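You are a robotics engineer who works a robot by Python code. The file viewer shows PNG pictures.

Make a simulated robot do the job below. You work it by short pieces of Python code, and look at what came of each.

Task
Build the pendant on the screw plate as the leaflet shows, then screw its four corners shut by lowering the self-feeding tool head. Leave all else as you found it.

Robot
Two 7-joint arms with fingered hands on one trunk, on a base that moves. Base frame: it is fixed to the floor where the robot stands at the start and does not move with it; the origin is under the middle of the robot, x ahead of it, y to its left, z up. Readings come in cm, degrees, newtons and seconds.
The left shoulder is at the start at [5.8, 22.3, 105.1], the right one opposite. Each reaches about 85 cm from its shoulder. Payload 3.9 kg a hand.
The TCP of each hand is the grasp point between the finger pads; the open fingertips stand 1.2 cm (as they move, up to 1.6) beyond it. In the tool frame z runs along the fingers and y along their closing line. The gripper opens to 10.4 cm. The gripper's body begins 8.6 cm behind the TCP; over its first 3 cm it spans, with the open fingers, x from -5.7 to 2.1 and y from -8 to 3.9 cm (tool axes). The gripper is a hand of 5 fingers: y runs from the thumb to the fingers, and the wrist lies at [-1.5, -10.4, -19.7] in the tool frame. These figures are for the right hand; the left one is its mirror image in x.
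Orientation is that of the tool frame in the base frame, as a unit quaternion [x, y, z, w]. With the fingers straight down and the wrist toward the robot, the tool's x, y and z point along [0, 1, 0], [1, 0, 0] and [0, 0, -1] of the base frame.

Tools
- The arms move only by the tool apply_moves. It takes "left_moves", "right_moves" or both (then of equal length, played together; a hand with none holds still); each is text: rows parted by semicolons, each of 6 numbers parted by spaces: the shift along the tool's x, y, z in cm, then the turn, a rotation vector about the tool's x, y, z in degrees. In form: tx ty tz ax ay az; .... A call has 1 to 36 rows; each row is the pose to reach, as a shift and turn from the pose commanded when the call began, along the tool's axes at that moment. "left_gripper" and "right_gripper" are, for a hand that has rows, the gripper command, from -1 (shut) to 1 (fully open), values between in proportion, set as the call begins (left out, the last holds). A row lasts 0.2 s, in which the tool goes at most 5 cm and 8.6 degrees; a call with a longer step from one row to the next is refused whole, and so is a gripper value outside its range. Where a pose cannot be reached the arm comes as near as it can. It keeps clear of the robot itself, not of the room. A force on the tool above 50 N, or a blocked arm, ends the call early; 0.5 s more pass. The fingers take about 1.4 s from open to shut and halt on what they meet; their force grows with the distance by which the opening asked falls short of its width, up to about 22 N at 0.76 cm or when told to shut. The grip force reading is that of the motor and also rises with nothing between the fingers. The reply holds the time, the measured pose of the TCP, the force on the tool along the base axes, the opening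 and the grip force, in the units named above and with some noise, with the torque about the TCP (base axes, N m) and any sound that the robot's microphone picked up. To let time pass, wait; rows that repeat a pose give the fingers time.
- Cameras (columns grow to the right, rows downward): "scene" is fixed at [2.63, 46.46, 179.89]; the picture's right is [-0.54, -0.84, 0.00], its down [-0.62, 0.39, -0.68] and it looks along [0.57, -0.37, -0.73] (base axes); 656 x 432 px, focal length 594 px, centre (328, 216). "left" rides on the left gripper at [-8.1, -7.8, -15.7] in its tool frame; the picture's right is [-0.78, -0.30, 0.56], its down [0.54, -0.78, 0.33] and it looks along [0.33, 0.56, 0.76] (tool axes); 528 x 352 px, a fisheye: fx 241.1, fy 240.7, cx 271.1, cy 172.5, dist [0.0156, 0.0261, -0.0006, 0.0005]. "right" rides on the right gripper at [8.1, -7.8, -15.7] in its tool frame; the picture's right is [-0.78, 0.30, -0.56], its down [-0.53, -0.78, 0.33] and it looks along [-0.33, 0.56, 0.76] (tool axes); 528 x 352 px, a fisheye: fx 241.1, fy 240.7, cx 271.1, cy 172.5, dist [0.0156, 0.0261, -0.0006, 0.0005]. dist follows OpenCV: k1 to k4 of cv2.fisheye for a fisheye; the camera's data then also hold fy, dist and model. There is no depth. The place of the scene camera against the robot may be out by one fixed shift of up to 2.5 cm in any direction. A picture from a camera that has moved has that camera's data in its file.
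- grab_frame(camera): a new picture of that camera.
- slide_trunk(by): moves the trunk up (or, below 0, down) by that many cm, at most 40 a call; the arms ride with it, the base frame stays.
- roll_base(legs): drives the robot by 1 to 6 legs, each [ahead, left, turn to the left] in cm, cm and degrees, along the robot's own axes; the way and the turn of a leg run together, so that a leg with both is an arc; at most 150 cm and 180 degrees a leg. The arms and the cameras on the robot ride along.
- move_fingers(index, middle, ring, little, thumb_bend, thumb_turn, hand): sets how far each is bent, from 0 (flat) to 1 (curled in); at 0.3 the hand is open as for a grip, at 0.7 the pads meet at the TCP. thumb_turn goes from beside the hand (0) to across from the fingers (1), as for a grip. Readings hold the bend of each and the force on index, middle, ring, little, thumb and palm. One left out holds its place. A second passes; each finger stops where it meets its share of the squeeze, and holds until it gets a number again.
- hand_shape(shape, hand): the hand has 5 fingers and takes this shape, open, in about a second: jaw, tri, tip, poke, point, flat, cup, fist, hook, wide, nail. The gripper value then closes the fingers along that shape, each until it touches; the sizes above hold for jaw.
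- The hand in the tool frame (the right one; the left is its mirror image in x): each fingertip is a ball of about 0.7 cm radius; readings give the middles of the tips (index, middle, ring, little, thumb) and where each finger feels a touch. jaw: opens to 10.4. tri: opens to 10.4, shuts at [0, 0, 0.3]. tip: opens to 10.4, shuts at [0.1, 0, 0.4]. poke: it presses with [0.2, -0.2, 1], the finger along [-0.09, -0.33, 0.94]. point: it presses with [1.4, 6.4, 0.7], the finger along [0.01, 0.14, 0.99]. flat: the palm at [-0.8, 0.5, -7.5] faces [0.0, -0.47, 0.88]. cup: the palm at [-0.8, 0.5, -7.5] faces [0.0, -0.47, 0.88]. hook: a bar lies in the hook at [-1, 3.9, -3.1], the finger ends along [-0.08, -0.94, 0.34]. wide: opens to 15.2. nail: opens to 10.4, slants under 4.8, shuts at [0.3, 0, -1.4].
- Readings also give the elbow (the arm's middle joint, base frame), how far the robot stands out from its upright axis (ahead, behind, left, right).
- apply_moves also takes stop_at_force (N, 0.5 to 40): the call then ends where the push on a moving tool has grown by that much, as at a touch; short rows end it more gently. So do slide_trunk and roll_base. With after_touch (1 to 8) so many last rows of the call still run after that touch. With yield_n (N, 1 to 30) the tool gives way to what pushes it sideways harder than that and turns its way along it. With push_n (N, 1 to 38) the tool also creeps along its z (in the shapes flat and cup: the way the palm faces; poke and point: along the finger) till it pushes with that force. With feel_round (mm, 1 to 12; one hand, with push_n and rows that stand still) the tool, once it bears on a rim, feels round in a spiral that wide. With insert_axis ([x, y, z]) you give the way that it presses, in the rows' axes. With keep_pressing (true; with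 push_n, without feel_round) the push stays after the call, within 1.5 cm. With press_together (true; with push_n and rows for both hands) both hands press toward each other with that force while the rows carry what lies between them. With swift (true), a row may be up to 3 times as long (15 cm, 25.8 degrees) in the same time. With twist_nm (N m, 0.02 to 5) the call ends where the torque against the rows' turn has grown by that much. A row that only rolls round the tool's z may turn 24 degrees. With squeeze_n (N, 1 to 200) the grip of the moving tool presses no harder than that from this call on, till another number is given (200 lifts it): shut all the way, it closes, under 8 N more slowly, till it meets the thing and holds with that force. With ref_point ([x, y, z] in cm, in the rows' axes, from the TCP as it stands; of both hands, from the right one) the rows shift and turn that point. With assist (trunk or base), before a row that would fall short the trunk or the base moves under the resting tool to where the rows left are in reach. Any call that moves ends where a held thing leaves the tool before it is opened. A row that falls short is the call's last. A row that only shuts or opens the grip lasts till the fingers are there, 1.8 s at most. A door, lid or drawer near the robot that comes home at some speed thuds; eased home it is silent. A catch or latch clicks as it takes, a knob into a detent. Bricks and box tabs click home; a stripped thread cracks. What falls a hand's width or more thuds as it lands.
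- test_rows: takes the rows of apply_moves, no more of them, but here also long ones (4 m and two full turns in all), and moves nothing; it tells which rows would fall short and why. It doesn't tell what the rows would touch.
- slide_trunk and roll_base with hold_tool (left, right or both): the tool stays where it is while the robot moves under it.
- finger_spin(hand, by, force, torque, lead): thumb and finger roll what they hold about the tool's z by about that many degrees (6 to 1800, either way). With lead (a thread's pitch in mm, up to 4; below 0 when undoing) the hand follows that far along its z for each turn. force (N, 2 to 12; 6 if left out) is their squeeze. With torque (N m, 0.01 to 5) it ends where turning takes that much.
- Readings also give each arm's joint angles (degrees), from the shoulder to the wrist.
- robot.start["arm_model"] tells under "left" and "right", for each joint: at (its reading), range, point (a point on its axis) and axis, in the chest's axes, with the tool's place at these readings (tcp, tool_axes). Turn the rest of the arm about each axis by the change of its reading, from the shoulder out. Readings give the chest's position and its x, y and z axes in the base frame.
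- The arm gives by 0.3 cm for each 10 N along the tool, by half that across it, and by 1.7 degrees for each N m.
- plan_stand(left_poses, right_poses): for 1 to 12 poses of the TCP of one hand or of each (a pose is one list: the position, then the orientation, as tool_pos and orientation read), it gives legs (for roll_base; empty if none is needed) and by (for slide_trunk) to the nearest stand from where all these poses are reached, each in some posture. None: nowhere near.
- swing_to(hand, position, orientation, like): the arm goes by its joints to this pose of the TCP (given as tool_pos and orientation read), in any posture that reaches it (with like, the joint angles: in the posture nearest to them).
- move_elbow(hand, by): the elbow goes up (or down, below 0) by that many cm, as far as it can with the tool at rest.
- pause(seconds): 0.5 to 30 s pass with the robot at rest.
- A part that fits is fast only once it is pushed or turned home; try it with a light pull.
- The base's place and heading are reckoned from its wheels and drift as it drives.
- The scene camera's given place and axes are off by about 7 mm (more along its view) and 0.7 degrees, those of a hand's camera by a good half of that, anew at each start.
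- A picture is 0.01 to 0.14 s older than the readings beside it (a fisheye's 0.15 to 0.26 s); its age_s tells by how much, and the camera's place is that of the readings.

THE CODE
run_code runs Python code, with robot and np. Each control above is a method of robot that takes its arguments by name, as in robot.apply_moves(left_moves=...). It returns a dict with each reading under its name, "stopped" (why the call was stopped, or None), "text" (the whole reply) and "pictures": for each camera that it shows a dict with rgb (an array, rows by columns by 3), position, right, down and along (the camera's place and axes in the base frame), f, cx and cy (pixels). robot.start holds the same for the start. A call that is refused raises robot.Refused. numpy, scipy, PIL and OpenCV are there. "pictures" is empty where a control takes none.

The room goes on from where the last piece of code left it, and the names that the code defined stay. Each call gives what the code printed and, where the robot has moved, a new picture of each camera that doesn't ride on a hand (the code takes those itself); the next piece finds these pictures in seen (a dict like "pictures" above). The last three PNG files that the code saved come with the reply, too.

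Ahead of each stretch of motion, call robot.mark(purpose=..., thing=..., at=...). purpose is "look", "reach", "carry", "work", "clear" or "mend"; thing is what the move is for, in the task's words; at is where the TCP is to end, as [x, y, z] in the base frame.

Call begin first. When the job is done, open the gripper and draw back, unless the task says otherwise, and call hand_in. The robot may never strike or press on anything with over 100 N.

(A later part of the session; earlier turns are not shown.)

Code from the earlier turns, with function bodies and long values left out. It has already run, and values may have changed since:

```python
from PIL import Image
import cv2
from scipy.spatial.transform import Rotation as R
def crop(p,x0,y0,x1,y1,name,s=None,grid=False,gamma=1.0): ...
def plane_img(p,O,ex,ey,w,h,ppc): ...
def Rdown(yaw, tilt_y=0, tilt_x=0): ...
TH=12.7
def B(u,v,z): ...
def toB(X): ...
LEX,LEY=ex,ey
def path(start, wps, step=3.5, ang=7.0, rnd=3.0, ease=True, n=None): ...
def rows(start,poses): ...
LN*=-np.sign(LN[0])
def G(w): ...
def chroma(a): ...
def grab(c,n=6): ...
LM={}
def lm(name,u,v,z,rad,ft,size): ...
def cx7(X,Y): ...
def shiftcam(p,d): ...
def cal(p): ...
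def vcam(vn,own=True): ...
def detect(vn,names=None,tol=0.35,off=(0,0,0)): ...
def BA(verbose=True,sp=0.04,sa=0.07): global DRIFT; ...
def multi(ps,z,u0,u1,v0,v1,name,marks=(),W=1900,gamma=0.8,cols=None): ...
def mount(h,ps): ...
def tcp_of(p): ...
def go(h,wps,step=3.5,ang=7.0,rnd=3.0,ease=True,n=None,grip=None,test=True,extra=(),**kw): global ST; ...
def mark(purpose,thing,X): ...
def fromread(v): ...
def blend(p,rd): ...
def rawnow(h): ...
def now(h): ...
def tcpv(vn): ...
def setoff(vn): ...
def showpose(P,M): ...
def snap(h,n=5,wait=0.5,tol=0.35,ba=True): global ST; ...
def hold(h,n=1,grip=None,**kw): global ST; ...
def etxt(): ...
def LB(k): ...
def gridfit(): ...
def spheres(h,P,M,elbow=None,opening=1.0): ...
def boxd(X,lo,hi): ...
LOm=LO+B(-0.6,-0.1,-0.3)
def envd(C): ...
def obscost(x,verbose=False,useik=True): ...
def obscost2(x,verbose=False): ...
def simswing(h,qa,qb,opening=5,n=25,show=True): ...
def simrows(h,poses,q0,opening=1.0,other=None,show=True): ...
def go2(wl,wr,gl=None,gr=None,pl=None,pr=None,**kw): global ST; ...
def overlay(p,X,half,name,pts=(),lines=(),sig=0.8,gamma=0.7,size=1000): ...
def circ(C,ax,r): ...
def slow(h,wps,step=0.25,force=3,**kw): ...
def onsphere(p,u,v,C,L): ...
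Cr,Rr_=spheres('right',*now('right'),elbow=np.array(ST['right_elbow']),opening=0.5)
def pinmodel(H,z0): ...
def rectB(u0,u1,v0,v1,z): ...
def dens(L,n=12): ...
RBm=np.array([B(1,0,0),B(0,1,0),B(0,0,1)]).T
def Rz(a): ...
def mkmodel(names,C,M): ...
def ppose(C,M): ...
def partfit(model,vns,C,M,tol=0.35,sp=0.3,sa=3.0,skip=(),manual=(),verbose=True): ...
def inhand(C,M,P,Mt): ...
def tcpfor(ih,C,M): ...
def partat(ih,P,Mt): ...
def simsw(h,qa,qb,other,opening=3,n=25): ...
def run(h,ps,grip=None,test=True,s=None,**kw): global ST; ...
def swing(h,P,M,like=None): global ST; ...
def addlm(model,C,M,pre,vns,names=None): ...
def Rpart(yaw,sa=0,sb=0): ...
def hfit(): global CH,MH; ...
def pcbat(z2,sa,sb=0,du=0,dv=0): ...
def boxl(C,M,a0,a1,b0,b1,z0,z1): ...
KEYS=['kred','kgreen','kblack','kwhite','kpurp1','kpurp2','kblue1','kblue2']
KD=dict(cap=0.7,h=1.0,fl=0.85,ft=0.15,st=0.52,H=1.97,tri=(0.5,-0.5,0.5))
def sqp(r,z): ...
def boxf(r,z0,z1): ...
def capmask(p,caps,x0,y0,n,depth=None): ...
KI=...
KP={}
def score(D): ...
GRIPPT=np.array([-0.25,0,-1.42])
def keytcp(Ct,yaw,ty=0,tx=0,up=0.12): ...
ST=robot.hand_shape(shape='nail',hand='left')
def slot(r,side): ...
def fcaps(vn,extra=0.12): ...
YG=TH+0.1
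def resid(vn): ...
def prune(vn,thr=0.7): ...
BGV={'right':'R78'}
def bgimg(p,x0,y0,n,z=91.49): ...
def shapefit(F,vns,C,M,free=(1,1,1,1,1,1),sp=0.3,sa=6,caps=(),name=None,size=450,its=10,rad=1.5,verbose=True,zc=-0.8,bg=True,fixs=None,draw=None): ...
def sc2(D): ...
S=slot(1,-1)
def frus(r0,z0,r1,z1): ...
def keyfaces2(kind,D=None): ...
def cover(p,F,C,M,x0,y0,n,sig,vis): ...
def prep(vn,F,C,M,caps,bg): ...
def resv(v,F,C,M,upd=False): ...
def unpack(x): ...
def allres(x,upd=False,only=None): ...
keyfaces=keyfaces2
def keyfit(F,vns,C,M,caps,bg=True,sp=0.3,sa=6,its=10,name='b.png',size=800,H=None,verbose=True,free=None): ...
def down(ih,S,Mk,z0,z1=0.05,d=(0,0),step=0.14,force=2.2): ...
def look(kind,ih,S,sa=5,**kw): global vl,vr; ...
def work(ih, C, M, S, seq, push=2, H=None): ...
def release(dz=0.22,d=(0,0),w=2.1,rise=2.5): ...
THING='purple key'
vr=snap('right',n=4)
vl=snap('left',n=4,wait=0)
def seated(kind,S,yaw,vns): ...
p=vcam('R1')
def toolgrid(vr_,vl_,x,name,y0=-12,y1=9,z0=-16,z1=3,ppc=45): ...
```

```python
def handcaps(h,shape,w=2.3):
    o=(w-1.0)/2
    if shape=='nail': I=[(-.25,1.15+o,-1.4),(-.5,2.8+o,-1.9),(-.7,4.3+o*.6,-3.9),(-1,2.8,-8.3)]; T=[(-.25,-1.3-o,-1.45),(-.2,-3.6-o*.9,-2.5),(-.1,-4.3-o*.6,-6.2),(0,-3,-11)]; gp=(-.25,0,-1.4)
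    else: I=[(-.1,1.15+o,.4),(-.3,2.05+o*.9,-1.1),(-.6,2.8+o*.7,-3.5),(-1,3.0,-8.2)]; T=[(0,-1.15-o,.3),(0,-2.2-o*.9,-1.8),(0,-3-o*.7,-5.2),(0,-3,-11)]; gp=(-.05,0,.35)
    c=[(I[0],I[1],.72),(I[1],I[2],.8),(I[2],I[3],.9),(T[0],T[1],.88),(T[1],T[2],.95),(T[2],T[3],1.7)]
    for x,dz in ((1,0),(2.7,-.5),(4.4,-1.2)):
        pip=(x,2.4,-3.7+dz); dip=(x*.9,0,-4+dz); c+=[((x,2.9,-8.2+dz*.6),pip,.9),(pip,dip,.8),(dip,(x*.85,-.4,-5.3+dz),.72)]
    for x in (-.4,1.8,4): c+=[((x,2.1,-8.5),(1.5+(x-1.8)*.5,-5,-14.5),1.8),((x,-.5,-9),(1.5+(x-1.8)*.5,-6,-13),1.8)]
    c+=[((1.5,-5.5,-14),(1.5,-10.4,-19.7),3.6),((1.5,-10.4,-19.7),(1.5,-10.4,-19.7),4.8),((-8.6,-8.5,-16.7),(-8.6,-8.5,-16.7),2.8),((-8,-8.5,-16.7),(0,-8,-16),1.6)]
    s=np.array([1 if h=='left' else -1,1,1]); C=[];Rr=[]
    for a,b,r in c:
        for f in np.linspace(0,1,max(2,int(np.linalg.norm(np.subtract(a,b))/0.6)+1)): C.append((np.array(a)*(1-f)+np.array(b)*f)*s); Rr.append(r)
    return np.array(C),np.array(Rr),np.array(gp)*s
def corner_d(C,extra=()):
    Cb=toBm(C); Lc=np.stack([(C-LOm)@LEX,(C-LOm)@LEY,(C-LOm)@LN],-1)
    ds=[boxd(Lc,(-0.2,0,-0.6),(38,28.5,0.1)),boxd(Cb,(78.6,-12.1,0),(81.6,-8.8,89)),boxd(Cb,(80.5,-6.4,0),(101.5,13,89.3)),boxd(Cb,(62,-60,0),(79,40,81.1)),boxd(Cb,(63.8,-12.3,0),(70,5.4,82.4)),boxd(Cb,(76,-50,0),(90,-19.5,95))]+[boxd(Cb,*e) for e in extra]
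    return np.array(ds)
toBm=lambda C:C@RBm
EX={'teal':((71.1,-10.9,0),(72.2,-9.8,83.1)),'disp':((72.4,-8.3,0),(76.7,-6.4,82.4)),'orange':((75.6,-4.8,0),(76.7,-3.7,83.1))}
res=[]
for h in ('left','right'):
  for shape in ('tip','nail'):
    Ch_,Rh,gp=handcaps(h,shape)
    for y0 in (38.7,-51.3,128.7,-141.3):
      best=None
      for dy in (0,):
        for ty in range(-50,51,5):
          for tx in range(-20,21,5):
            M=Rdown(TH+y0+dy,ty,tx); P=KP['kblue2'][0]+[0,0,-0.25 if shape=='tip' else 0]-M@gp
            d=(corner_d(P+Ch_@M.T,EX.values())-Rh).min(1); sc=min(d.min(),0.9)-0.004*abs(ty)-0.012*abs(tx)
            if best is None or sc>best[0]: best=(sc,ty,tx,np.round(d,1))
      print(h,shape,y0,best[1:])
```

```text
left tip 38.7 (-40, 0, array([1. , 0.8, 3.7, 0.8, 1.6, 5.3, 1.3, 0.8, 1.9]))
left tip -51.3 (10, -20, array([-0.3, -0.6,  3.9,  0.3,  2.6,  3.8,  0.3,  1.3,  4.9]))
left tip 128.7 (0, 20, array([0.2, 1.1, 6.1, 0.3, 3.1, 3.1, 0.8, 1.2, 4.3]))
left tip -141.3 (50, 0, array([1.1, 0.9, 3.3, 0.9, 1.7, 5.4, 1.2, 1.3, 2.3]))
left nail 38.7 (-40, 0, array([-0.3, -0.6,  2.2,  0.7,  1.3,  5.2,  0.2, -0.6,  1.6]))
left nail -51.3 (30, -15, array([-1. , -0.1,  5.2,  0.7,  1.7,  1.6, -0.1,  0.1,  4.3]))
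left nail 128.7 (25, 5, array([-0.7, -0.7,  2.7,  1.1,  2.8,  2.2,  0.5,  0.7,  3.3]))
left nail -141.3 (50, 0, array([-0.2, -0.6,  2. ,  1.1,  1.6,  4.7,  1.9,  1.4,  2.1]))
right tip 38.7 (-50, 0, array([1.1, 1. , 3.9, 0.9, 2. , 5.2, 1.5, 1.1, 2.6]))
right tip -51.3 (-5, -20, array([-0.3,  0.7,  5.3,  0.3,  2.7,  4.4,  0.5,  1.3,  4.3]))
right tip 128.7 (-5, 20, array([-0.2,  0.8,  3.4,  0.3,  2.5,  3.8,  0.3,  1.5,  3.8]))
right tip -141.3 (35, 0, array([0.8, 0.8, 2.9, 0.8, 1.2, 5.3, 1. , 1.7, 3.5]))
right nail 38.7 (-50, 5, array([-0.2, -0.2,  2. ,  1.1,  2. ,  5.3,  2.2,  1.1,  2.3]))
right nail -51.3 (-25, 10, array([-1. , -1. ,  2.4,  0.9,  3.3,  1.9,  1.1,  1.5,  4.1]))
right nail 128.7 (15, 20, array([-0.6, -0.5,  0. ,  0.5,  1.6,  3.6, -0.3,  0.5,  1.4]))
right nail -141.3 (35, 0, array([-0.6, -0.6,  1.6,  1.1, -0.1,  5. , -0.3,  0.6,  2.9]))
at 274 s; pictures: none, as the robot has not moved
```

```python
def yawof(M): v=toB(M[:,1]); return np.degrees(np.arctan2(v[1],v[0]))
def approach(k,yaw,ty=0,tx=0,w=2.4,hov=1.3,mid=None,dry=False):
    Pa,Ma=keytcp(KP[k][0],yaw,ty,tx,up=0.0); s=now('left'); P,M=s
    m=(P+Pa)/2 if mid is None else mid.copy()
    if mid is None: m[2]=94.5
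    Mm_=R.from_matrix(M); Mmid=(Mm_*R.from_rotvec(0.55*R.from_matrix(M.T@Ma).as_rotvec())).as_matrix()
    ps=path(s,[(m,Mmid),(Pa+[0,0,7.5],Ma),(Pa+[0,0,hov],Ma)],step=4,ang=8,rnd=4)
    simrows('left',ps,ST['left_joint angles'],other=(Cr,Rr_),show=dry)
    if dry: print(robot.test_rows(left_moves=rows(s,ps))['text'].split('\n')[0]); return
    mark('reach',THING,Pa); run('left',ps,s=s,grip=G(w))
def refit(k):
    global vl
    vl=snap('left',n=4)
    KP[k]=keyfit(keyfaces(KI[k][0]),[vl]+KI[k][2][:1],*KP[k],(),bg=False,free=[1,1,0,0,0,1],size=500,sp=0.15,sa=3,name='c.png')
def grab_key(k,yaw,ty=0,tx=0,sq=5,up=0.0):
    Pa,Ma=keytcp(KP[k][0],yaw,ty,tx,up=up)
    go('left',[(Pa,Ma)],n=3); hold('left',1,grip=-1,squeeze_n=sq); LM[k]['gone']=True
    P,M=now('left'); print(ST['left_fingertips'][0],ST['left_fingertips'][4],ST.get('left_touch'))
    x,Mi=inhand(*KP[k],P,M); t=np.array(ST['left_fingertips']); x[1]=(t[0,1]+t[4,1])/2; return x,Mi
def carry(ih,S,Mk,hov=1.1,mid=None):
    Pt,Mt=tcpfor(ih,S+[0,0,hov],Mk); s=now('left'); P,M=s
    m=(P+Pt)/2 if mid is None else mid.copy()
    if mid is None: m[2]=95
    Mmid=(R.from_matrix(M)*R.from_rotvec(0.5*R.from_matrix(M.T@Mt).as_rotvec())).as_matrix()
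    ps=path(s,[(P+[0,0,8.5],M),(m,Mmid),(Pt+[0,0,2.4],Mt),(Pt+[0,0,0.6],Mt)],step=3.8,ang=7.5,rnd=3.5)+[(Pt+[0,0,0.25],Mt),(Pt,Mt)]
    simrows('left',ps,ST['left_joint angles'],other=(Cr,Rr_),show=False)
    mark('carry',THING,Pt-[0,0,hov]); run('left',ps,s=s)
BGV['right']=vr
LM['Gg00']['gone']=True; LM['Gg11']['gone']=True
k='kblue1'; THING='blue key'
approach(k,7,ty=8); refit(k)
```

```text
env -2.8 (sphere 0, row 10) other 5.8 ikerr 0.00
left t 276.3 B [65.04 18.   82.79] yaw 7.1 zax [-0.01  0.14 -0.99] F [ 0.17 -0.14  0.8 ] T [-0.05  0.    0.02] w 2.43 gf 0.0 ff [0.1, 0.0, 0.0, 0.1, 0.0, 0.0]
   q [127.4, 23.8, -120.0, 138.8, 63.7, -84.7, 121.8] elbow [ 60.6   41.1  117.76] tips [-0.23, 1.85, -1.38] [-0.28, -2.03, -1.44] stopped: None
L95 landmarks 13 TCP [65.   17.91 82.82] yaw 7.07 zax [-0.015, 0.1349] VD [0.03 0.02 0.02 0.03 0.   0.02] F [ 0.02 -0.82 -0.4 ] w 2.43
fit [65.14 17.55 83.05] yaw 6.76, slope along a -0.03, along b -0.04 end [65.14 17.55 81.1 ] cost 0.121
at 277 s; pictures: scene, c.png
```

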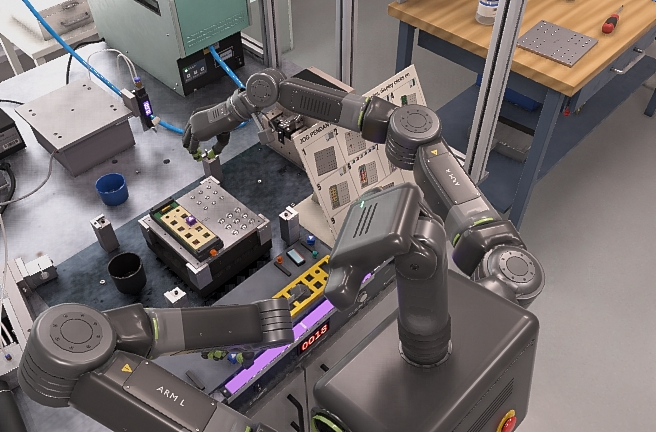

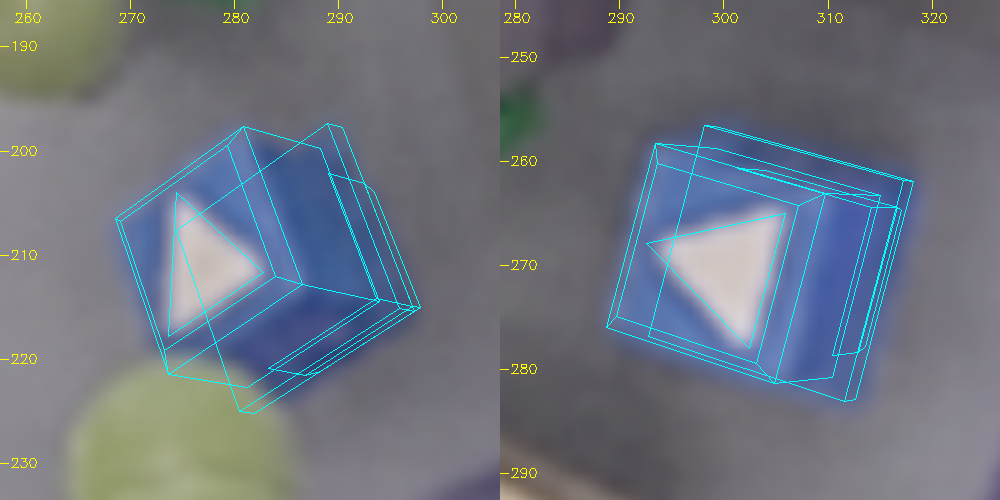

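```python
ONTRAY=set(KEYS)-{'kpurp1'}
def tray_d(C,skip,on=None):
    Cb=toBm(C); d={k:boxd((C-KP[k][0])@KP[k][1],(-.72,-.72,-2),(.72,.72,0)) for k in (on or ONTRAY) if k!=skip}
    d['holder']=boxd(Cb,(64,12.9,0),(70,15.5,82.15)); d['cover']=boxd(Cb,(63.9,-12.3,0),(70,5.4,82.4)); d['post']=boxd(Cb,(78.6,16.2,0),(82,19.8,89)); d['strip']=boxd(Cb,(64.3,33.6,0),(69.6,34.7,81.9))
    return d
def clear_(k,shape,yaw,ty=0,tx=0,w=2.3,on=None,dz=None):
    Ch_,Rh,gp=handcaps('left',shape,w); M=Rdown(TH+yaw,ty,tx); P=KP[k][0]+[0,0,(-0.25 if shape=='tip' else 0) if dz is None else dz]-M@gp
    d={a:round(float((b-Rh).min()),2) for a,b in tray_d(P+Ch_@M.T,k,on).items()}; return {a:b for a,b in d.items() if b<0.8}
for k,ys in (('kblue1',[7]),('kpurp2',[-118.5,-28.5,61.5]),('kblack',[-51.3,38.7]),('kwhite',[30.2,-59.8]),('kgreen',[-36.5,53.5]),('kred',[7.8,-82.2])):
    for y in ys: print(k,y,'nail',clear_(k,'nail',y),'tip',clear_(k,'tip',y,w=2.1))
```

```text
kblue1 7 nail {'kgreen': -0.44} tip {'kgreen': -0.06}
kpurp2 -118.5 nail {'kblack': -0.22, 'holder': 0.07} tip {'kblack': 0.13, 'holder': -0.18}
kpurp2 -28.5 nail {'holder': 0.23} tip {'holder': 0.08}
kpurp2 61.5 nail {'kblack': -0.34, 'holder': 0.18} tip {'kblack': -0.03, 'holder': -0.12}
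kblack -51.3 nail {'cover': 0.3} tip {'cover': 0.57}
kblack 38.7 nail {'kpurp2': 0.6, 'cover': 0.54} tip {'kpurp2': 0.69, 'cover': 0.76}
kwhite 30.2 nail {'kgreen': -0.35} tip {'kgreen': 0.16}
kwhite -59.8 nail {'post': 0.16} tip {'post': 0.43}
kgreen -36.5 nail {'kblue1': 0.24, 'holder': 0.58} tip {'kblue1': 0.54, 'holder': 0.41}
kgreen 53.5 nail {'kwhite': 0.12, 'holder': 0.17} tip {'kwhite': 0.57, 'holder': 0.09}
kred 7.8 nail {} tip {}
kred -82.2 nail {'strip': 0.43} tip {'strip': 0.13}
at 277 s; pictures: none, as the robot has not moved
```

```python
print(LB('hold1'))
for tx in (0,-5,-10,-14):
    print('kpurp2',tx,clear_('kpurp2','nail',-118.5,0,tx,w=2.1,dz=0.05))
for tx in (0,-5): print('green',tx,clear_('kgreen','nail',-36.5,0,tx,w=2.2))
for shape,dz in (('nail',0.2),('tip',-0.2)):
  Ch_,Rh,gp=handcaps('left',shape,1.0)
  for tx in (8,0,-5,-10):
    M=Rdown(TH,0,tx); out=[]
    for side in (1,-1):
        for hgt in np.arange(0,1.2,0.02):
            Cc=toBm(B(0,0,hgt+dz)-M@gp+Ch_@M.T)
            if (boxd(Cc,(side*2.5-.7,-.7,-2),(side*2.5+.7,.7,-0.03))-Rh).min()>0: break
        out.append(round(0.77-hgt,2))
    print(shape,tx,'engaged with neighbour on index/thumb side',out)
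```

```text
[68.67 14.21 82.08]
kpurp2 0 {'kblack': -0.16, 'holder': 0.12}
kpurp2 -5 {'kblack': 0.04, 'kgreen': 0.71, 'holder': -0.04}
kpurp2 -10 {'kblack': 0.21, 'kgreen': 0.54, 'holder': -0.2}
kpurp2 -14 {'kblack': 0.32, 'kgreen': 0.47, 'holder': -0.33}
green 0 {'kblue1': 0.26, 'holder': 0.6}
green -5 {'kblue1': 0.21, 'holder': 0.71}
nail 8 engaged with neighbour on index/thumb side [np.float64(0.25), np.float64(0.51)]
nail 0 engaged with neighbour on index/thumb side [np.float64(0.51), np.float64(0.31)]
nail -5 engaged with neighbour on index/thumb side [np.float64(0.69), np.float64(0.21)]
nail -10 engaged with neighbour on index/thumb side [np.float64(0.77), np.float64(0.09)]
tip 8 engaged with neighbour on index/thumb side [np.float64(0.11), np.float64(0.23)]
tip 0 engaged with neighbour on index/thumb side [np.float64(0.23), np.float64(0.05)]
tip -5 engaged with neighbour on index/thumb side [np.float64(0.33), np.float64(-0.05)]
tip -10 engaged with neighbour on index/thumb side [np.float64(0.45), np.float64(-0.15)]
at 277 s; pictures: none, as the robot has not moved
```

```python
LM['Gg00']['gone']=False
k='kgreen'; THING='green key'; LM['Gg30']['gone']=True
Pa,Ma=keytcp(KP[k][0],-36.5,up=0.0); P,M=now('left')
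mark('reach',THING,Pa)
go('left',[((P+Pa)/2+[0,0,1.5],Rdown(TH-18,4)),(Pa+[0,0,1.25],Ma)],ang=8,grip=G(2.2))
refit(k)
ih=grab_key(k,np.degrees(np.arctan2(*toB(KP[k][1][:,0])[1::-1]))); ONTRAY.discard(k); print(ih[0])
S=slot(3,-1); Mk=Rz(YG); carry(ih,S,Mk)
C,M,ih=look('circ',ih,S)
```

```text
left t 279.7 B [68.86 17.71 82.93] yaw -36.1 zax [ 0.  0. -1.] F [-0.38  0.6  -0.7 ] T [ 0.    0.   -0.02] w 2.24 gf 0.0 ff [0.0, 0.1, 0.0, 0.0, 0.0, 0.0]
   q [126.2, 47.0, -124.8, 133.1, 56.8, -45.0, 65.4] elbow [ 54.43  52.72 113.99] tips [-0.34, 1.83, -1.28] [-0.23, -1.87, -1.55] stopped: None
["left joints allow a turn about the tool's z of: [20.0, -150.0]"]
L96 landmarks 19 TCP [68.78 17.73 82.89] yaw -36.17 zax [-0.0012, -0.0003] VD [ 0.08  0.03  0.04  0.02 -0.01 -0.05] F [ 0.19  0.37 -1.1 ] w 2.24
fit [68.65 17.5  83.05] yaw -36.90, slope along a -0.06, along b -0.04 end [68.65 17.5  81.1 ] cost 0.176
left t 281.4 B [68.84 17.7  81.54] yaw -37.2 zax [-0. -0. -1.] F [ 0.08 -0.12  0.9 ] T [-0.   -0.02  0.  ] w 2.24 gf 0.0 ff [0.1, 0.1, 0.0, 0.1, 0.0, 0.0]
   q [123.9, 46.9, -125.1, 132.6, 54.4, -44.2, 65.2] elbow [ 54.86  52.17 113.52] tips [-0.34, 1.83, -1.28] [-0.23, -1.87, -1.55] stopped: None
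["left joints allow a turn about the tool's z of: [20.0, -110.0]"]
left t 282.7 B [68.82 17.69 81.58] yaw -37.2 zax [-0. -0. -1.] F [-0.53 -0.09  0.5 ] T [-0.01  0.03 -0.02] w 1.04 gf 5.1 ff [4.3, 0.1, 0.0, 0.0, 4.3, 0.1]
   q [123.9, 46.9, -125.1, 132.6, 54.5, -44.2, 65.2] elbow [ 54.86  52.17 113.52] tips [-0.35, 1.22, -1.35] [-0.3, -1.35, -1.5] stopped: None
[-0.35, 1.22, -1.35] [-0.3, -1.35, -1.5] [[-0.15, 0.72, -1.15], None, None, None, [-0.19, -0.8, -1.13]]
[-0.12 -0.07 -1.51]
env -2.6 (sphere 0, row 0) other 4.7 ikerr 0.02
left t 286.0 B [85.65  6.6  92.48] yaw -0.2 zax [ 0.01  0.   -1.  ] F [ 0.33 -0.79 -1.1 ] T [-0.02  0.   -0.01] w 1.0 gf 4.8 ff [4.0, 0.0, 0.1, 0.0, 3.7, 0.0]
   q [128.6, 11.8, -115.5, 88.4, 81.4, -63.0, 80.7] elbow [ 61.49  34.3  119.71] tips [-0.35, 1.22, -1.35] [-0.3, -1.35, -1.5] stopped: None
L97 landmarks 7 TCP [85.7   6.65 92.45] yaw -0.26 zax [0.004, 0.0009] VD [ 0.01 -0.    0.01  0.01 -0.01  0.01] F [ 1.13 -0.46 -0.3 ] w 1.0
R98 landmarks 10 TCP [100.65  -5.64  96.16] yaw 63.47 zax [0.3387, 0.0628] VD [ 0.02 -0.06  0.02 -0.02 -0.02 -0.01] F [-0.21 -0.47  0.  ] w 1.15
[-0.02, 0.35, 0.25] [4.0, 0.1, 0.0, 0.1, 3.8, 0.0] [-0.35, 1.22, -1.35] [-0.3, -1.35, -1.5] [[-0.27, 0.7, -1.06], None, None, None, [-0.25, -0.83, -1.23]]
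fit [85.59  6.39 93.91] yaw 2.95, slope along a 1.09, along b 0.49 end [85.62  6.41 91.96] cost 0.171
target [85.52  6.48 92.7 ] in hand [-0.26 -0.1  -1.46]
at 287 s; pictures: scene, c.png, b.png
```

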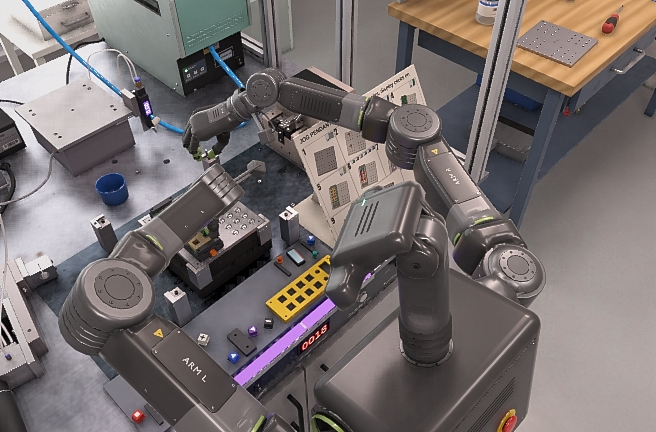

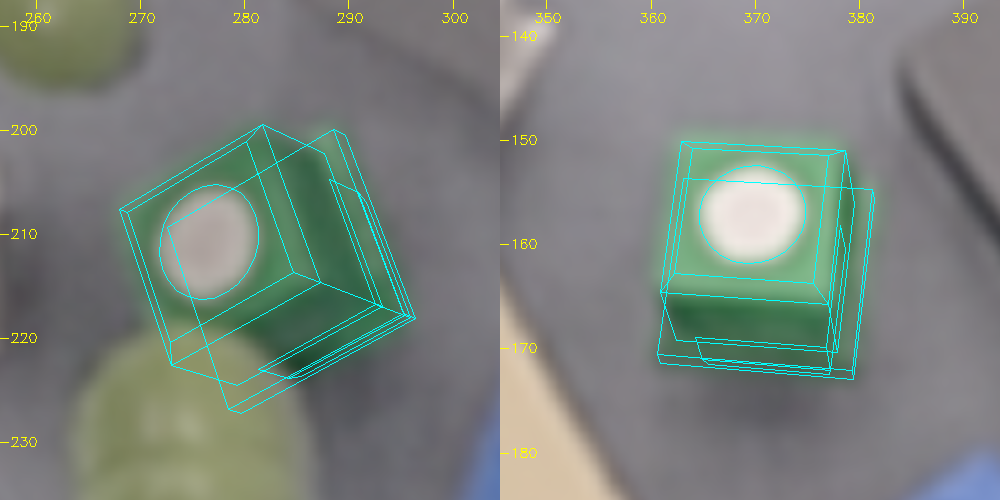

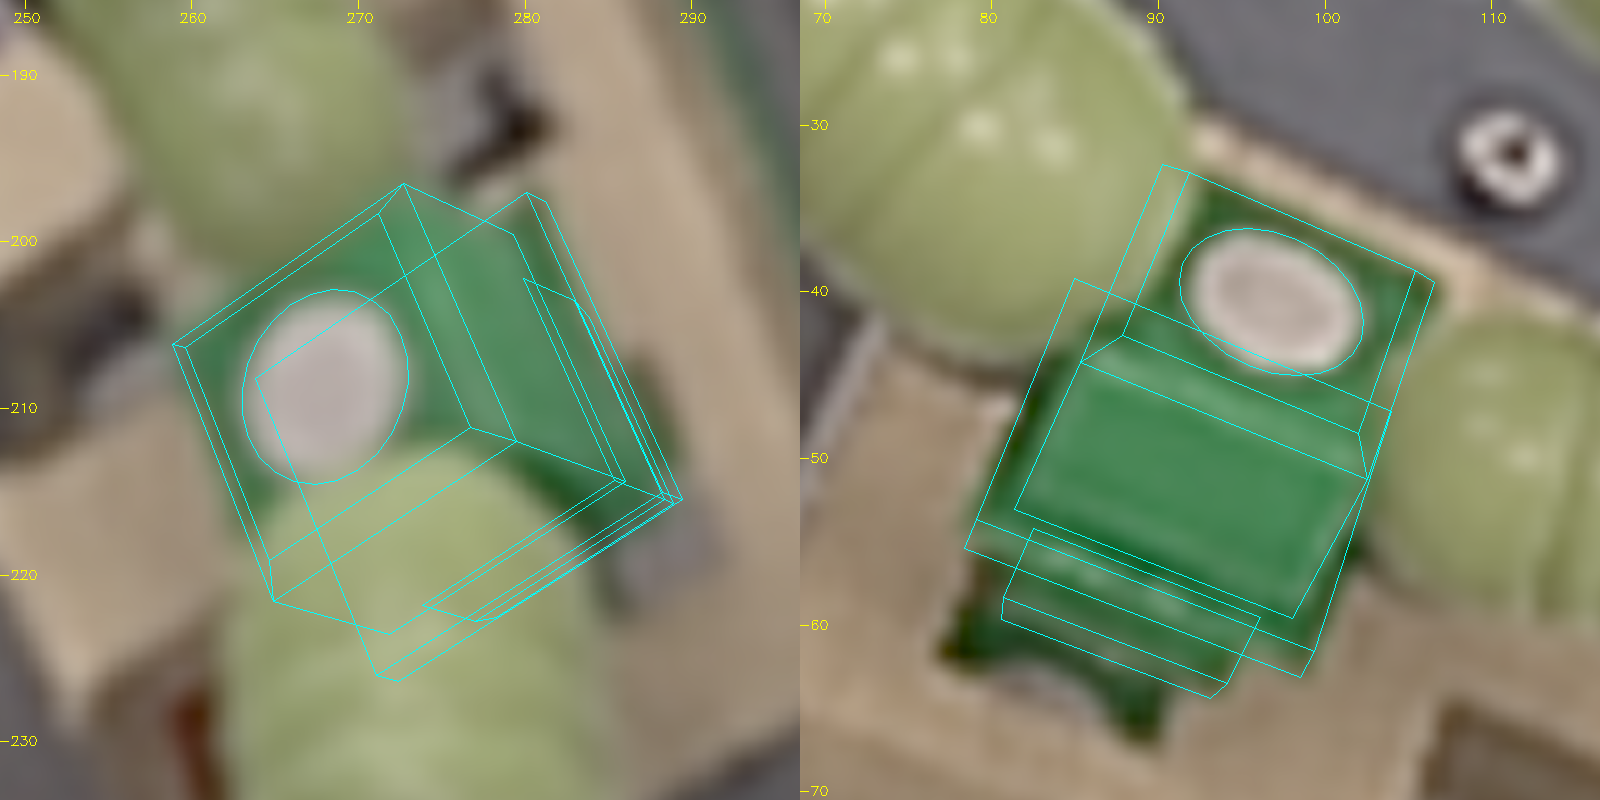

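```python
def nudge(C,M,S,zend=91.68,dyaw=0,H=None,tilt=0):
    E=C+M@[0,0,-(H or KD['H'])]; d=S-E; d[2]=zend-E[2]; P,Mt=tcpv(vl)
    Rr=Rz(dyaw)
    if tilt: Rr=Rr@R.from_rotvec(tilt*np.cross(M[:,2],[0,0,1])).as_matrix()
    P1=E+d+Rr@(P-E); M1=Rr@Mt; print('nudge',toB(d))
    run('left',[(P1+[0,0,0.12],M1),(P1,M1)],s=(P,Mt))
def press(n=7,push=2,amp=0.04,ay=2.0,E=None):
    s=now('left'); P,M=s; ps=[]
    for i in range(n):
        a=2*np.pi*i/5; f=1 if i<n-1 else 0
        Rr=Rz(f*ay*np.sin(a)); c=P+M@GRIPPT
        ps.append((c+Rr@(P-c)+f*amp*B(np.sin(a*0.8+1),np.cos(a*0.8+1),0),Rr@M))
    run('left',ps,s=s,push_n=push,test=False); print('sank',round(P[2]-now('left')[0][2],2))
nudge(C,M,S,dyaw=-1.5)
C,M,ih=look('circ',ih,S)
```

```text
nudge [-0.11  0.07 -0.28]
left t 287.5 B [85.57  6.73 92.19] yaw -1.7 zax [ 0.  0. -1.] F [-0.59  0.13  0.5 ] T [-0.01  0.01  0.03] w 0.94 gf 5.2 ff [4.7, 0.1, 0.0, 0.0, 4.7, 0.0]
   q [128.4, 12.6, -115.4, 89.3, 80.9, -62.1, 79.6] elbow [ 61.54  34.8  119.42] tips [-0.35, 1.22, -1.35] [-0.3, -1.35, -1.5] stopped: None
L99 landmarks 8 TCP [85.63  6.72 92.21] yaw -1.75 zax [0.0011, 0.002] VD [-0.01 -0.02 -0.01 -0.04  0.01  0.03] F [-0.14 -0.17  0.7 ] w 0.94
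R100 landmarks 10 TCP [100.65  -5.63  96.15] yaw 63.47 zax [0.3387, 0.0629] VD [ 0.01 -0.06  0.02 -0.02 -0.02 -0.01] F [-1.63  0.06  1.  ] w 1.15
[0.05, 0.05, 0.27] [4.9, 0.1, 0.0, 0.1, 4.7, 0.0] [-0.35, 1.22, -1.35] [-0.3, -1.35, -1.5] [[-0.21, 0.71, -1.16], None, None, None, [-0.12, -0.72, -1.23]]
fit [85.46  6.43 93.67] yaw 2.26, slope along a -0.40, along b -0.47 end [85.45  6.42 91.72] cost 0.149
target [85.52  6.48 92.7 ] in hand [-0.29 -0.15 -1.46]
at 288 s; pictures: scene, b.png
```

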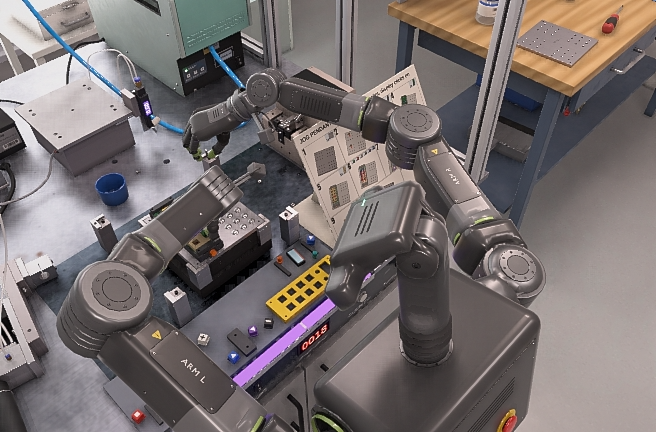

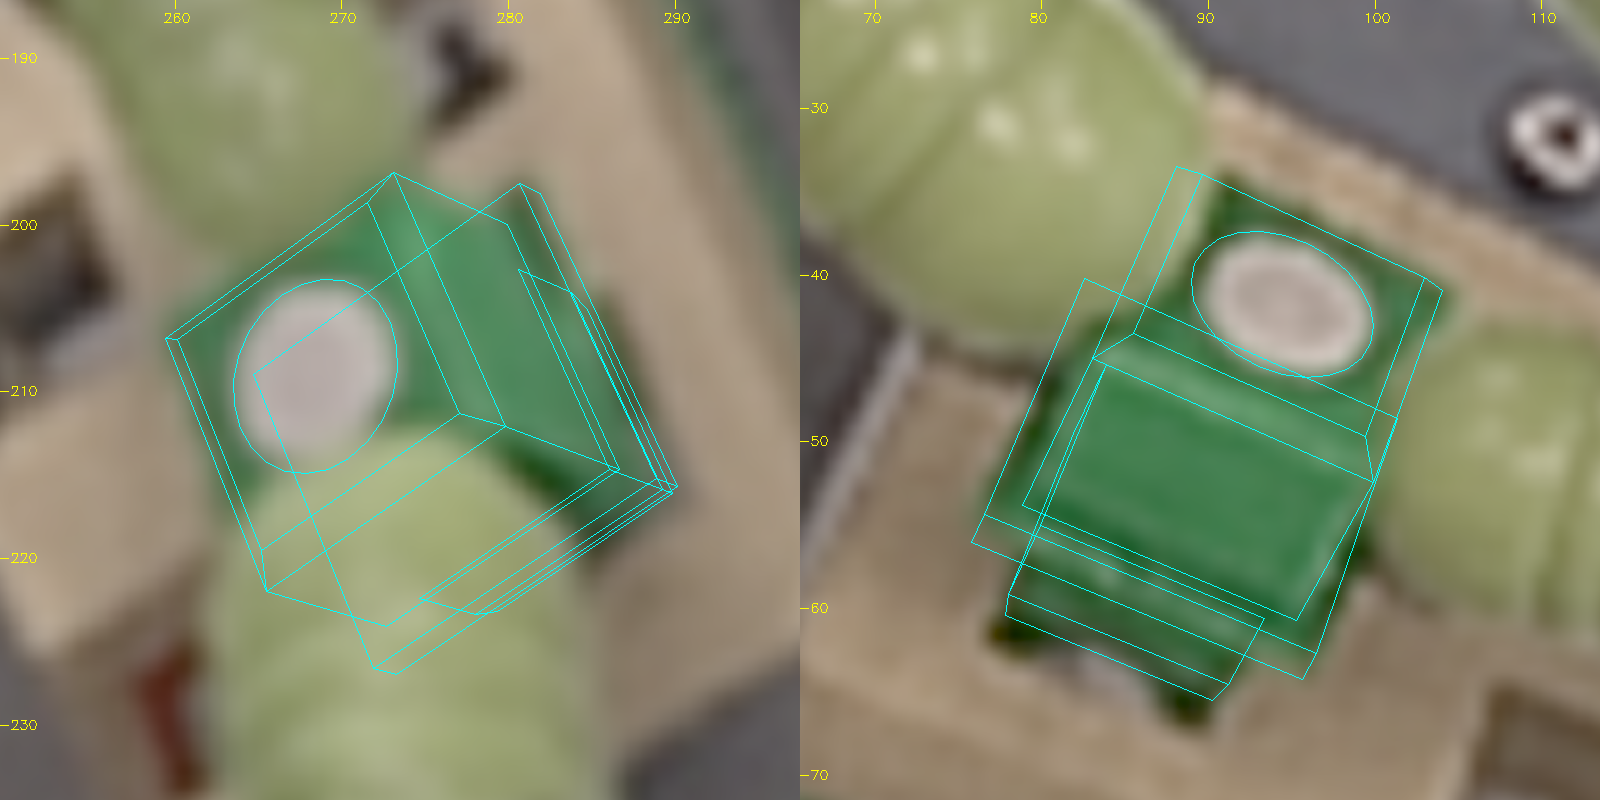

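```python
def press(n=7,push=2,amp=0.04,ay=2.0,d=(0,0),dyaw=0):
    s=now('left'); P,M=s; ps=[]
    for i in range(n):
        a=2*np.pi*i/5; f=1 if 0<i<n-1 else 0
        Rr=Rz(dyaw+f*ay*np.sin(a)); c=P+M@GRIPPT
        ps.append((c+Rr@(P-c)+B(d[0],d[1],0)+f*amp*B(np.sin(a*0.8+1),np.cos(a*0.8+1),0),Rr@M))
    run('left',ps,s=s,push_n=push,test=False,insert_axis=[float(a) for a in M.T@[0,0,-1]]); z=P[2]-now('left')[0][2]; print('sank',round(z,2)); return z
mark('work',THING,S-[0,0,1.45])
try: press(d=(0.05,0.05),dyaw=-0.7)
except robot.Refused as e: print(e)
C,M,ih=look('circ',ih,S)
```

```text
left t 289.6 B [85.69  6.79 91.55] yaw -2.2 zax [ 0.  0. -1.] F [-0.78 -0.75  0.4 ] T [ 0.02 -0.01  0.  ] w 0.93 gf 5.6 ff [4.7, 0.1, 0.0, 0.0, 5.6, 0.0]
   q [127.5, 12.8, -115.3, 89.3, 80.3, -61.8, 79.3] elbow [ 61.72  34.85 119.08] tips [-0.41, 1.12, -1.27] [-0.3, -1.35, -1.5] stopped: None
sank 0.64
L101 landmarks 7 TCP [85.63  6.77 91.63] yaw -2.24 zax [-0.0001, 0.0021] VD [-0.03 -0.   -0.09 -0.01  0.   -0.01] F [-1.54 -0.47  0.1 ] w 0.93
R102 landmarks 10 TCP [100.64  -5.6   96.15] yaw 63.50 zax [0.3391, 0.0629] VD [-0.   -0.08  0.03 -0.04 -0.02  0.01] F [-0.24  0.77  0.2 ] w 1.15
[-1.36, -0.41, 0.22] [4.6, 0.1, 0.0, 0.0, 5.8, 0.0] [-0.41, 1.12, -1.27] [-0.3, -1.35, -1.5] [[-0.33, 0.61, -1.03], None, None, None, [-0.2, -0.88, -1.12]]
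fit [85.47  6.45 93.13] yaw -1.34, slope along a -0.25, along b -0.44 end [85.46  6.44 91.18] cost 0.152
target [85.52  6.48 92.7 ] in hand [-0.32 -0.15 -1.51]
at 290 s; pictures: scene, b.png
```

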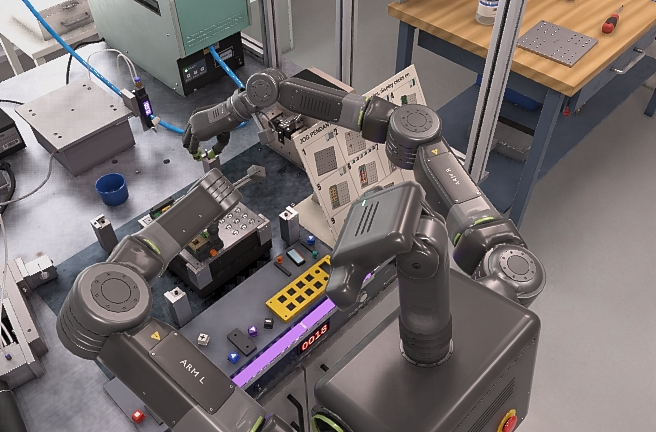

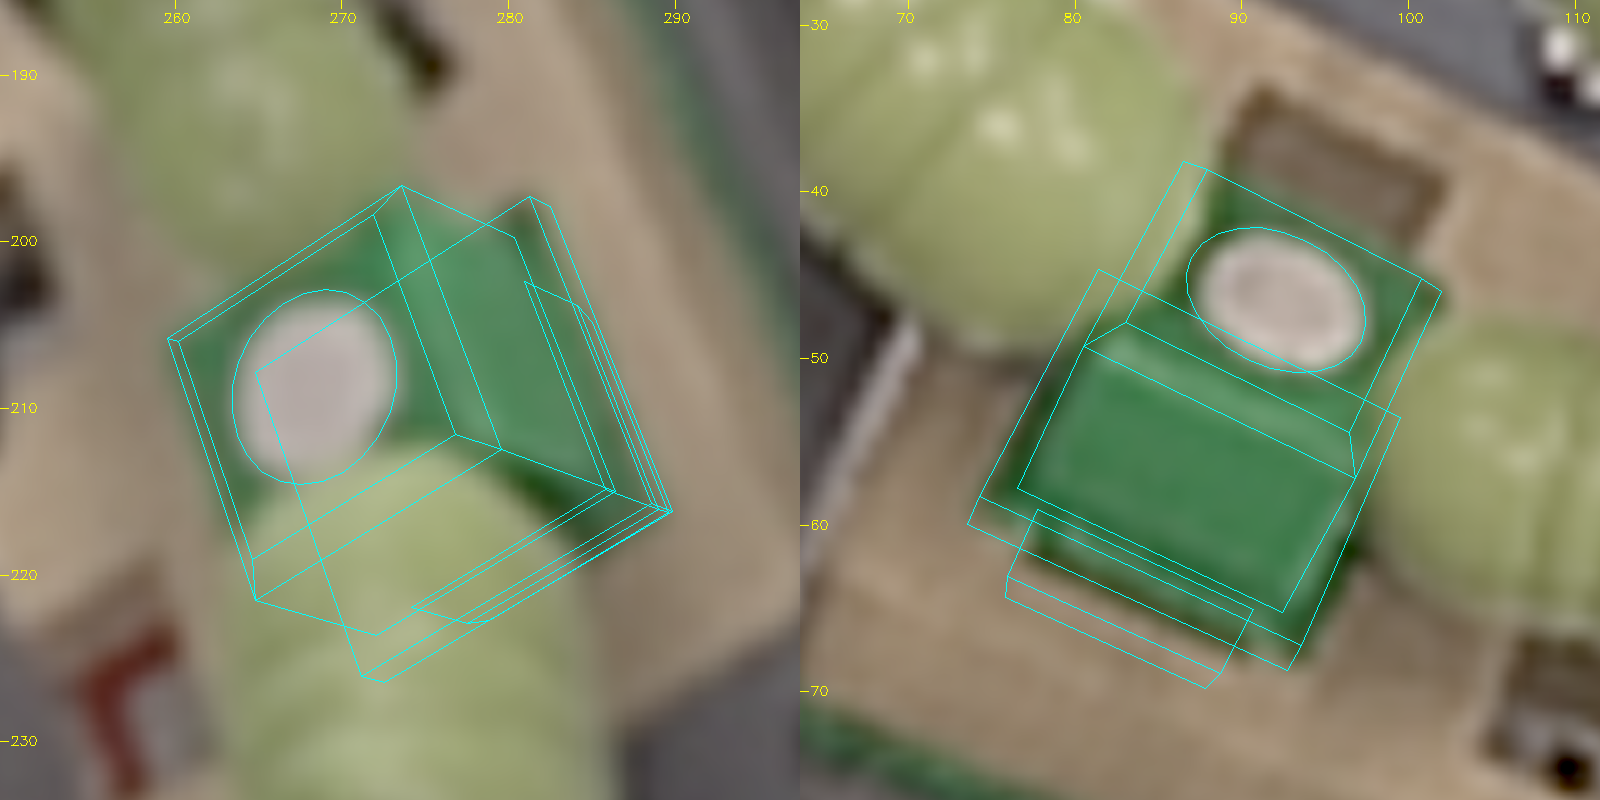

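```python
release(dz=0.3,d=(-0.04,0))
vr=snap('right',n=4,wait=0); seated('circ',S,0,[vr]); BGV['right']=vr
crop(vcam(vr),60,0,240,140,'a.png',gamma=0.6)
k='kblue1'; THING='blue key'; LM['Gg00']['gone']=True
print(clear_(k,'nail',6.8,8))
approach(k,6.8,ty=8,w=2.2); refit(k)
ih=grab_key(k,6.8,ty=8); ONTRAY.discard(k); print(ih[0])
S=slot(0,-1); Mk=Rz(YG-90); carry(ih,S,Mk)
C,M,ih=look('tri',ih,S)
```

```text
left t 290.8 B [85.65  6.7  91.27] yaw -2.1 zax [ 0.  0. -1.] F [-1.79 -0.21  1.2 ] T [ 0.    0.01 -0.01] w 0.93 gf 4.8 ff [5.1, 0.0, 0.0, 0.0, 6.3, 0.0]
   q [127.2, 12.7, -115.5, 89.3, 79.8, -61.6, 79.6] elbow [ 61.69  34.82 119.07] tips [-0.2, 1.13, -1.28] [-0.3, -1.35, -1.5] stopped: None
left t 293.1 B [85.56  6.85 93.84] yaw -2.1 zax [ 0.  0. -1.] F [0.46 1.13 0.6 ] T [ 0.    0.02 -0.02] w 2.07 gf 0.1 ff [0.1, 0.0, 0.0, 0.0, 0.0, 0.0]
   q [128.9, 13.3, -113.5, 88.5, 82.3, -63.7, 76.9] elbow [ 61.28  35.17 119.66] tips [-0.12, 1.81, -1.4] [-0.24, -1.94, -1.52] stopped: None
R103 landmarks 11 TCP [100.63  -5.62  96.18] yaw 63.47 zax [0.3392, 0.062] VD [ 0.02 -0.09 -0.   -0.03 -0.02 -0.02] F [-0.41 -0.01  0.6 ] w 1.15
fit [85.53  6.49 92.76] yaw 0.33, slope along a -0.57, along b -0.68 end [85.51  6.47 90.81] cost 0.163
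{}
env -2.8 (sphere 0, row 9) other 6.8 ikerr 0.00
left t 295.6 B [65.21 18.09 82.72] yaw 6.6 zax [-0.01  0.14 -0.99] F [ 0.47 -0.21 -0.2 ] T [ 0.    0.02 -0.02] w 2.18 gf 0.0 ff [0.0, 0.0, 0.0, 0.0, 0.0, 0.0]
   q [132.6, 21.1, -125.6, 138.8, 64.1, -78.2, 124.1] elbow [ 59.82  39.8  120.63] tips [-0.2, 1.89, -1.4] [-0.24, -1.94, -1.52] stopped: None
L104 landmarks 12 TCP [65.15 18.06 82.8 ] yaw 6.60 zax [-0.013, 0.1327] VD [-0.02  0.03 -0.02  0.01 -0.    0.01] F [-0.26 -0.25 -0.6 ] w 2.18
fit [65.15 17.55 83.04] yaw 6.84, slope along a -0.04, along b -0.05 end [65.15 17.55 81.09] cost 0.149
left t 297.1 B [65.27 18.03 81.61] yaw 6.6 zax [-0.01  0.14 -0.99] F [ 0.11 -0.43  0.7 ] T [-0.   -0.02  0.02] w 2.18 gf 0.1 ff [0.0, 0.0, 0.1, 0.1, 0.1, 0.0]
   q [130.8, 19.7, -126.4, 138.1, 62.7, -78.9, 125.2] elbow [ 60.16  39.16 120.02] tips [-0.2, 1.89, -1.4] [-0.24, -1.94, -1.52] stopped: None
["left joints allow a turn about the tool's z of: [60.0, -90.0]"]
left t 298.4 B [65.27 18.02 81.63] yaw 6.6 zax [-0.01  0.15 -0.99] F [-0.26 -0.25 -0.2 ] T [ 0.    0.02 -0.02] w 1.08 gf 4.8 ff [3.7, 0.0, 0.0, 0.0, 3.6, 0.0]
   q [130.8, 19.7, -126.4, 138.1, 62.6, -78.9, 125.2] elbow [ 60.16  39.16 120.02] tips [-0.31, 1.18, -1.44] [-0.29, -1.37, -1.57] stopped: None
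[-0.31, 1.18, -1.44] [-0.29, -1.37, -1.57] [[-0.2, 0.67, -1.0], None, None, None, [-0.23, -0.77, -1.15]]
[-0.2  -0.1  -1.37]
env -2.5 (sphere 0, row 0) other 3.2 ikerr 0.02
left t 303.0 B [93.5   6.64 92.45] yaw -89.8 zax [ 0.15 -0.   -0.99] F [ 0.17 -1.06  0.1 ] T [0.04 0.02 0.02] w 1.08 gf 4.8 ff [4.5, 0.0, 0.0, 0.1, 4.5, 0.0]
   q [108.0, 7.3, -90.0, 39.0, 122.5, -70.6, -63.7] elbow [ 65.11  31.78 109.13] tips [-0.31, 1.18, -1.44] [-0.29, -1.37, -1.57] stopped: None
L105 landmarks 24 TCP [93.49  6.58 92.57] yaw -89.86 zax [0.147, -0.0041] VD [-0.03 -0.01 -0.01  0.02 -0.   -0.08] F [-0.98  0.22 -0.1 ] w 1.08
R106 landmarks 7 TCP [100.65  -5.63  96.14] yaw 63.45 zax [0.3388, 0.062] VD [ 0.01  0.03  0.06  0.02 -0.02  0.01] F [0.58 0.28 0.4 ] w 1.15
[0.25, -0.21, -0.09] [4.7, 0.0, 0.1, 0.0, 4.5, 0.0] [-0.31, 1.18, -1.44] [-0.29, -1.37, -1.57] [[-0.07, 0.58, -1.04], None, None, None, [-0.17, -0.96, -1.28]]
fit [93.02  6.68 93.91] yaw -87.52, slope along a 0.44, along b -0.48 end [93.    6.67 91.96] cost 0.203
target [92.97  6.46 92.75] in hand [-0.26 -0.1  -1.4 ]
at 303 s; pictures: scene, a.png, c.png, b.png
```

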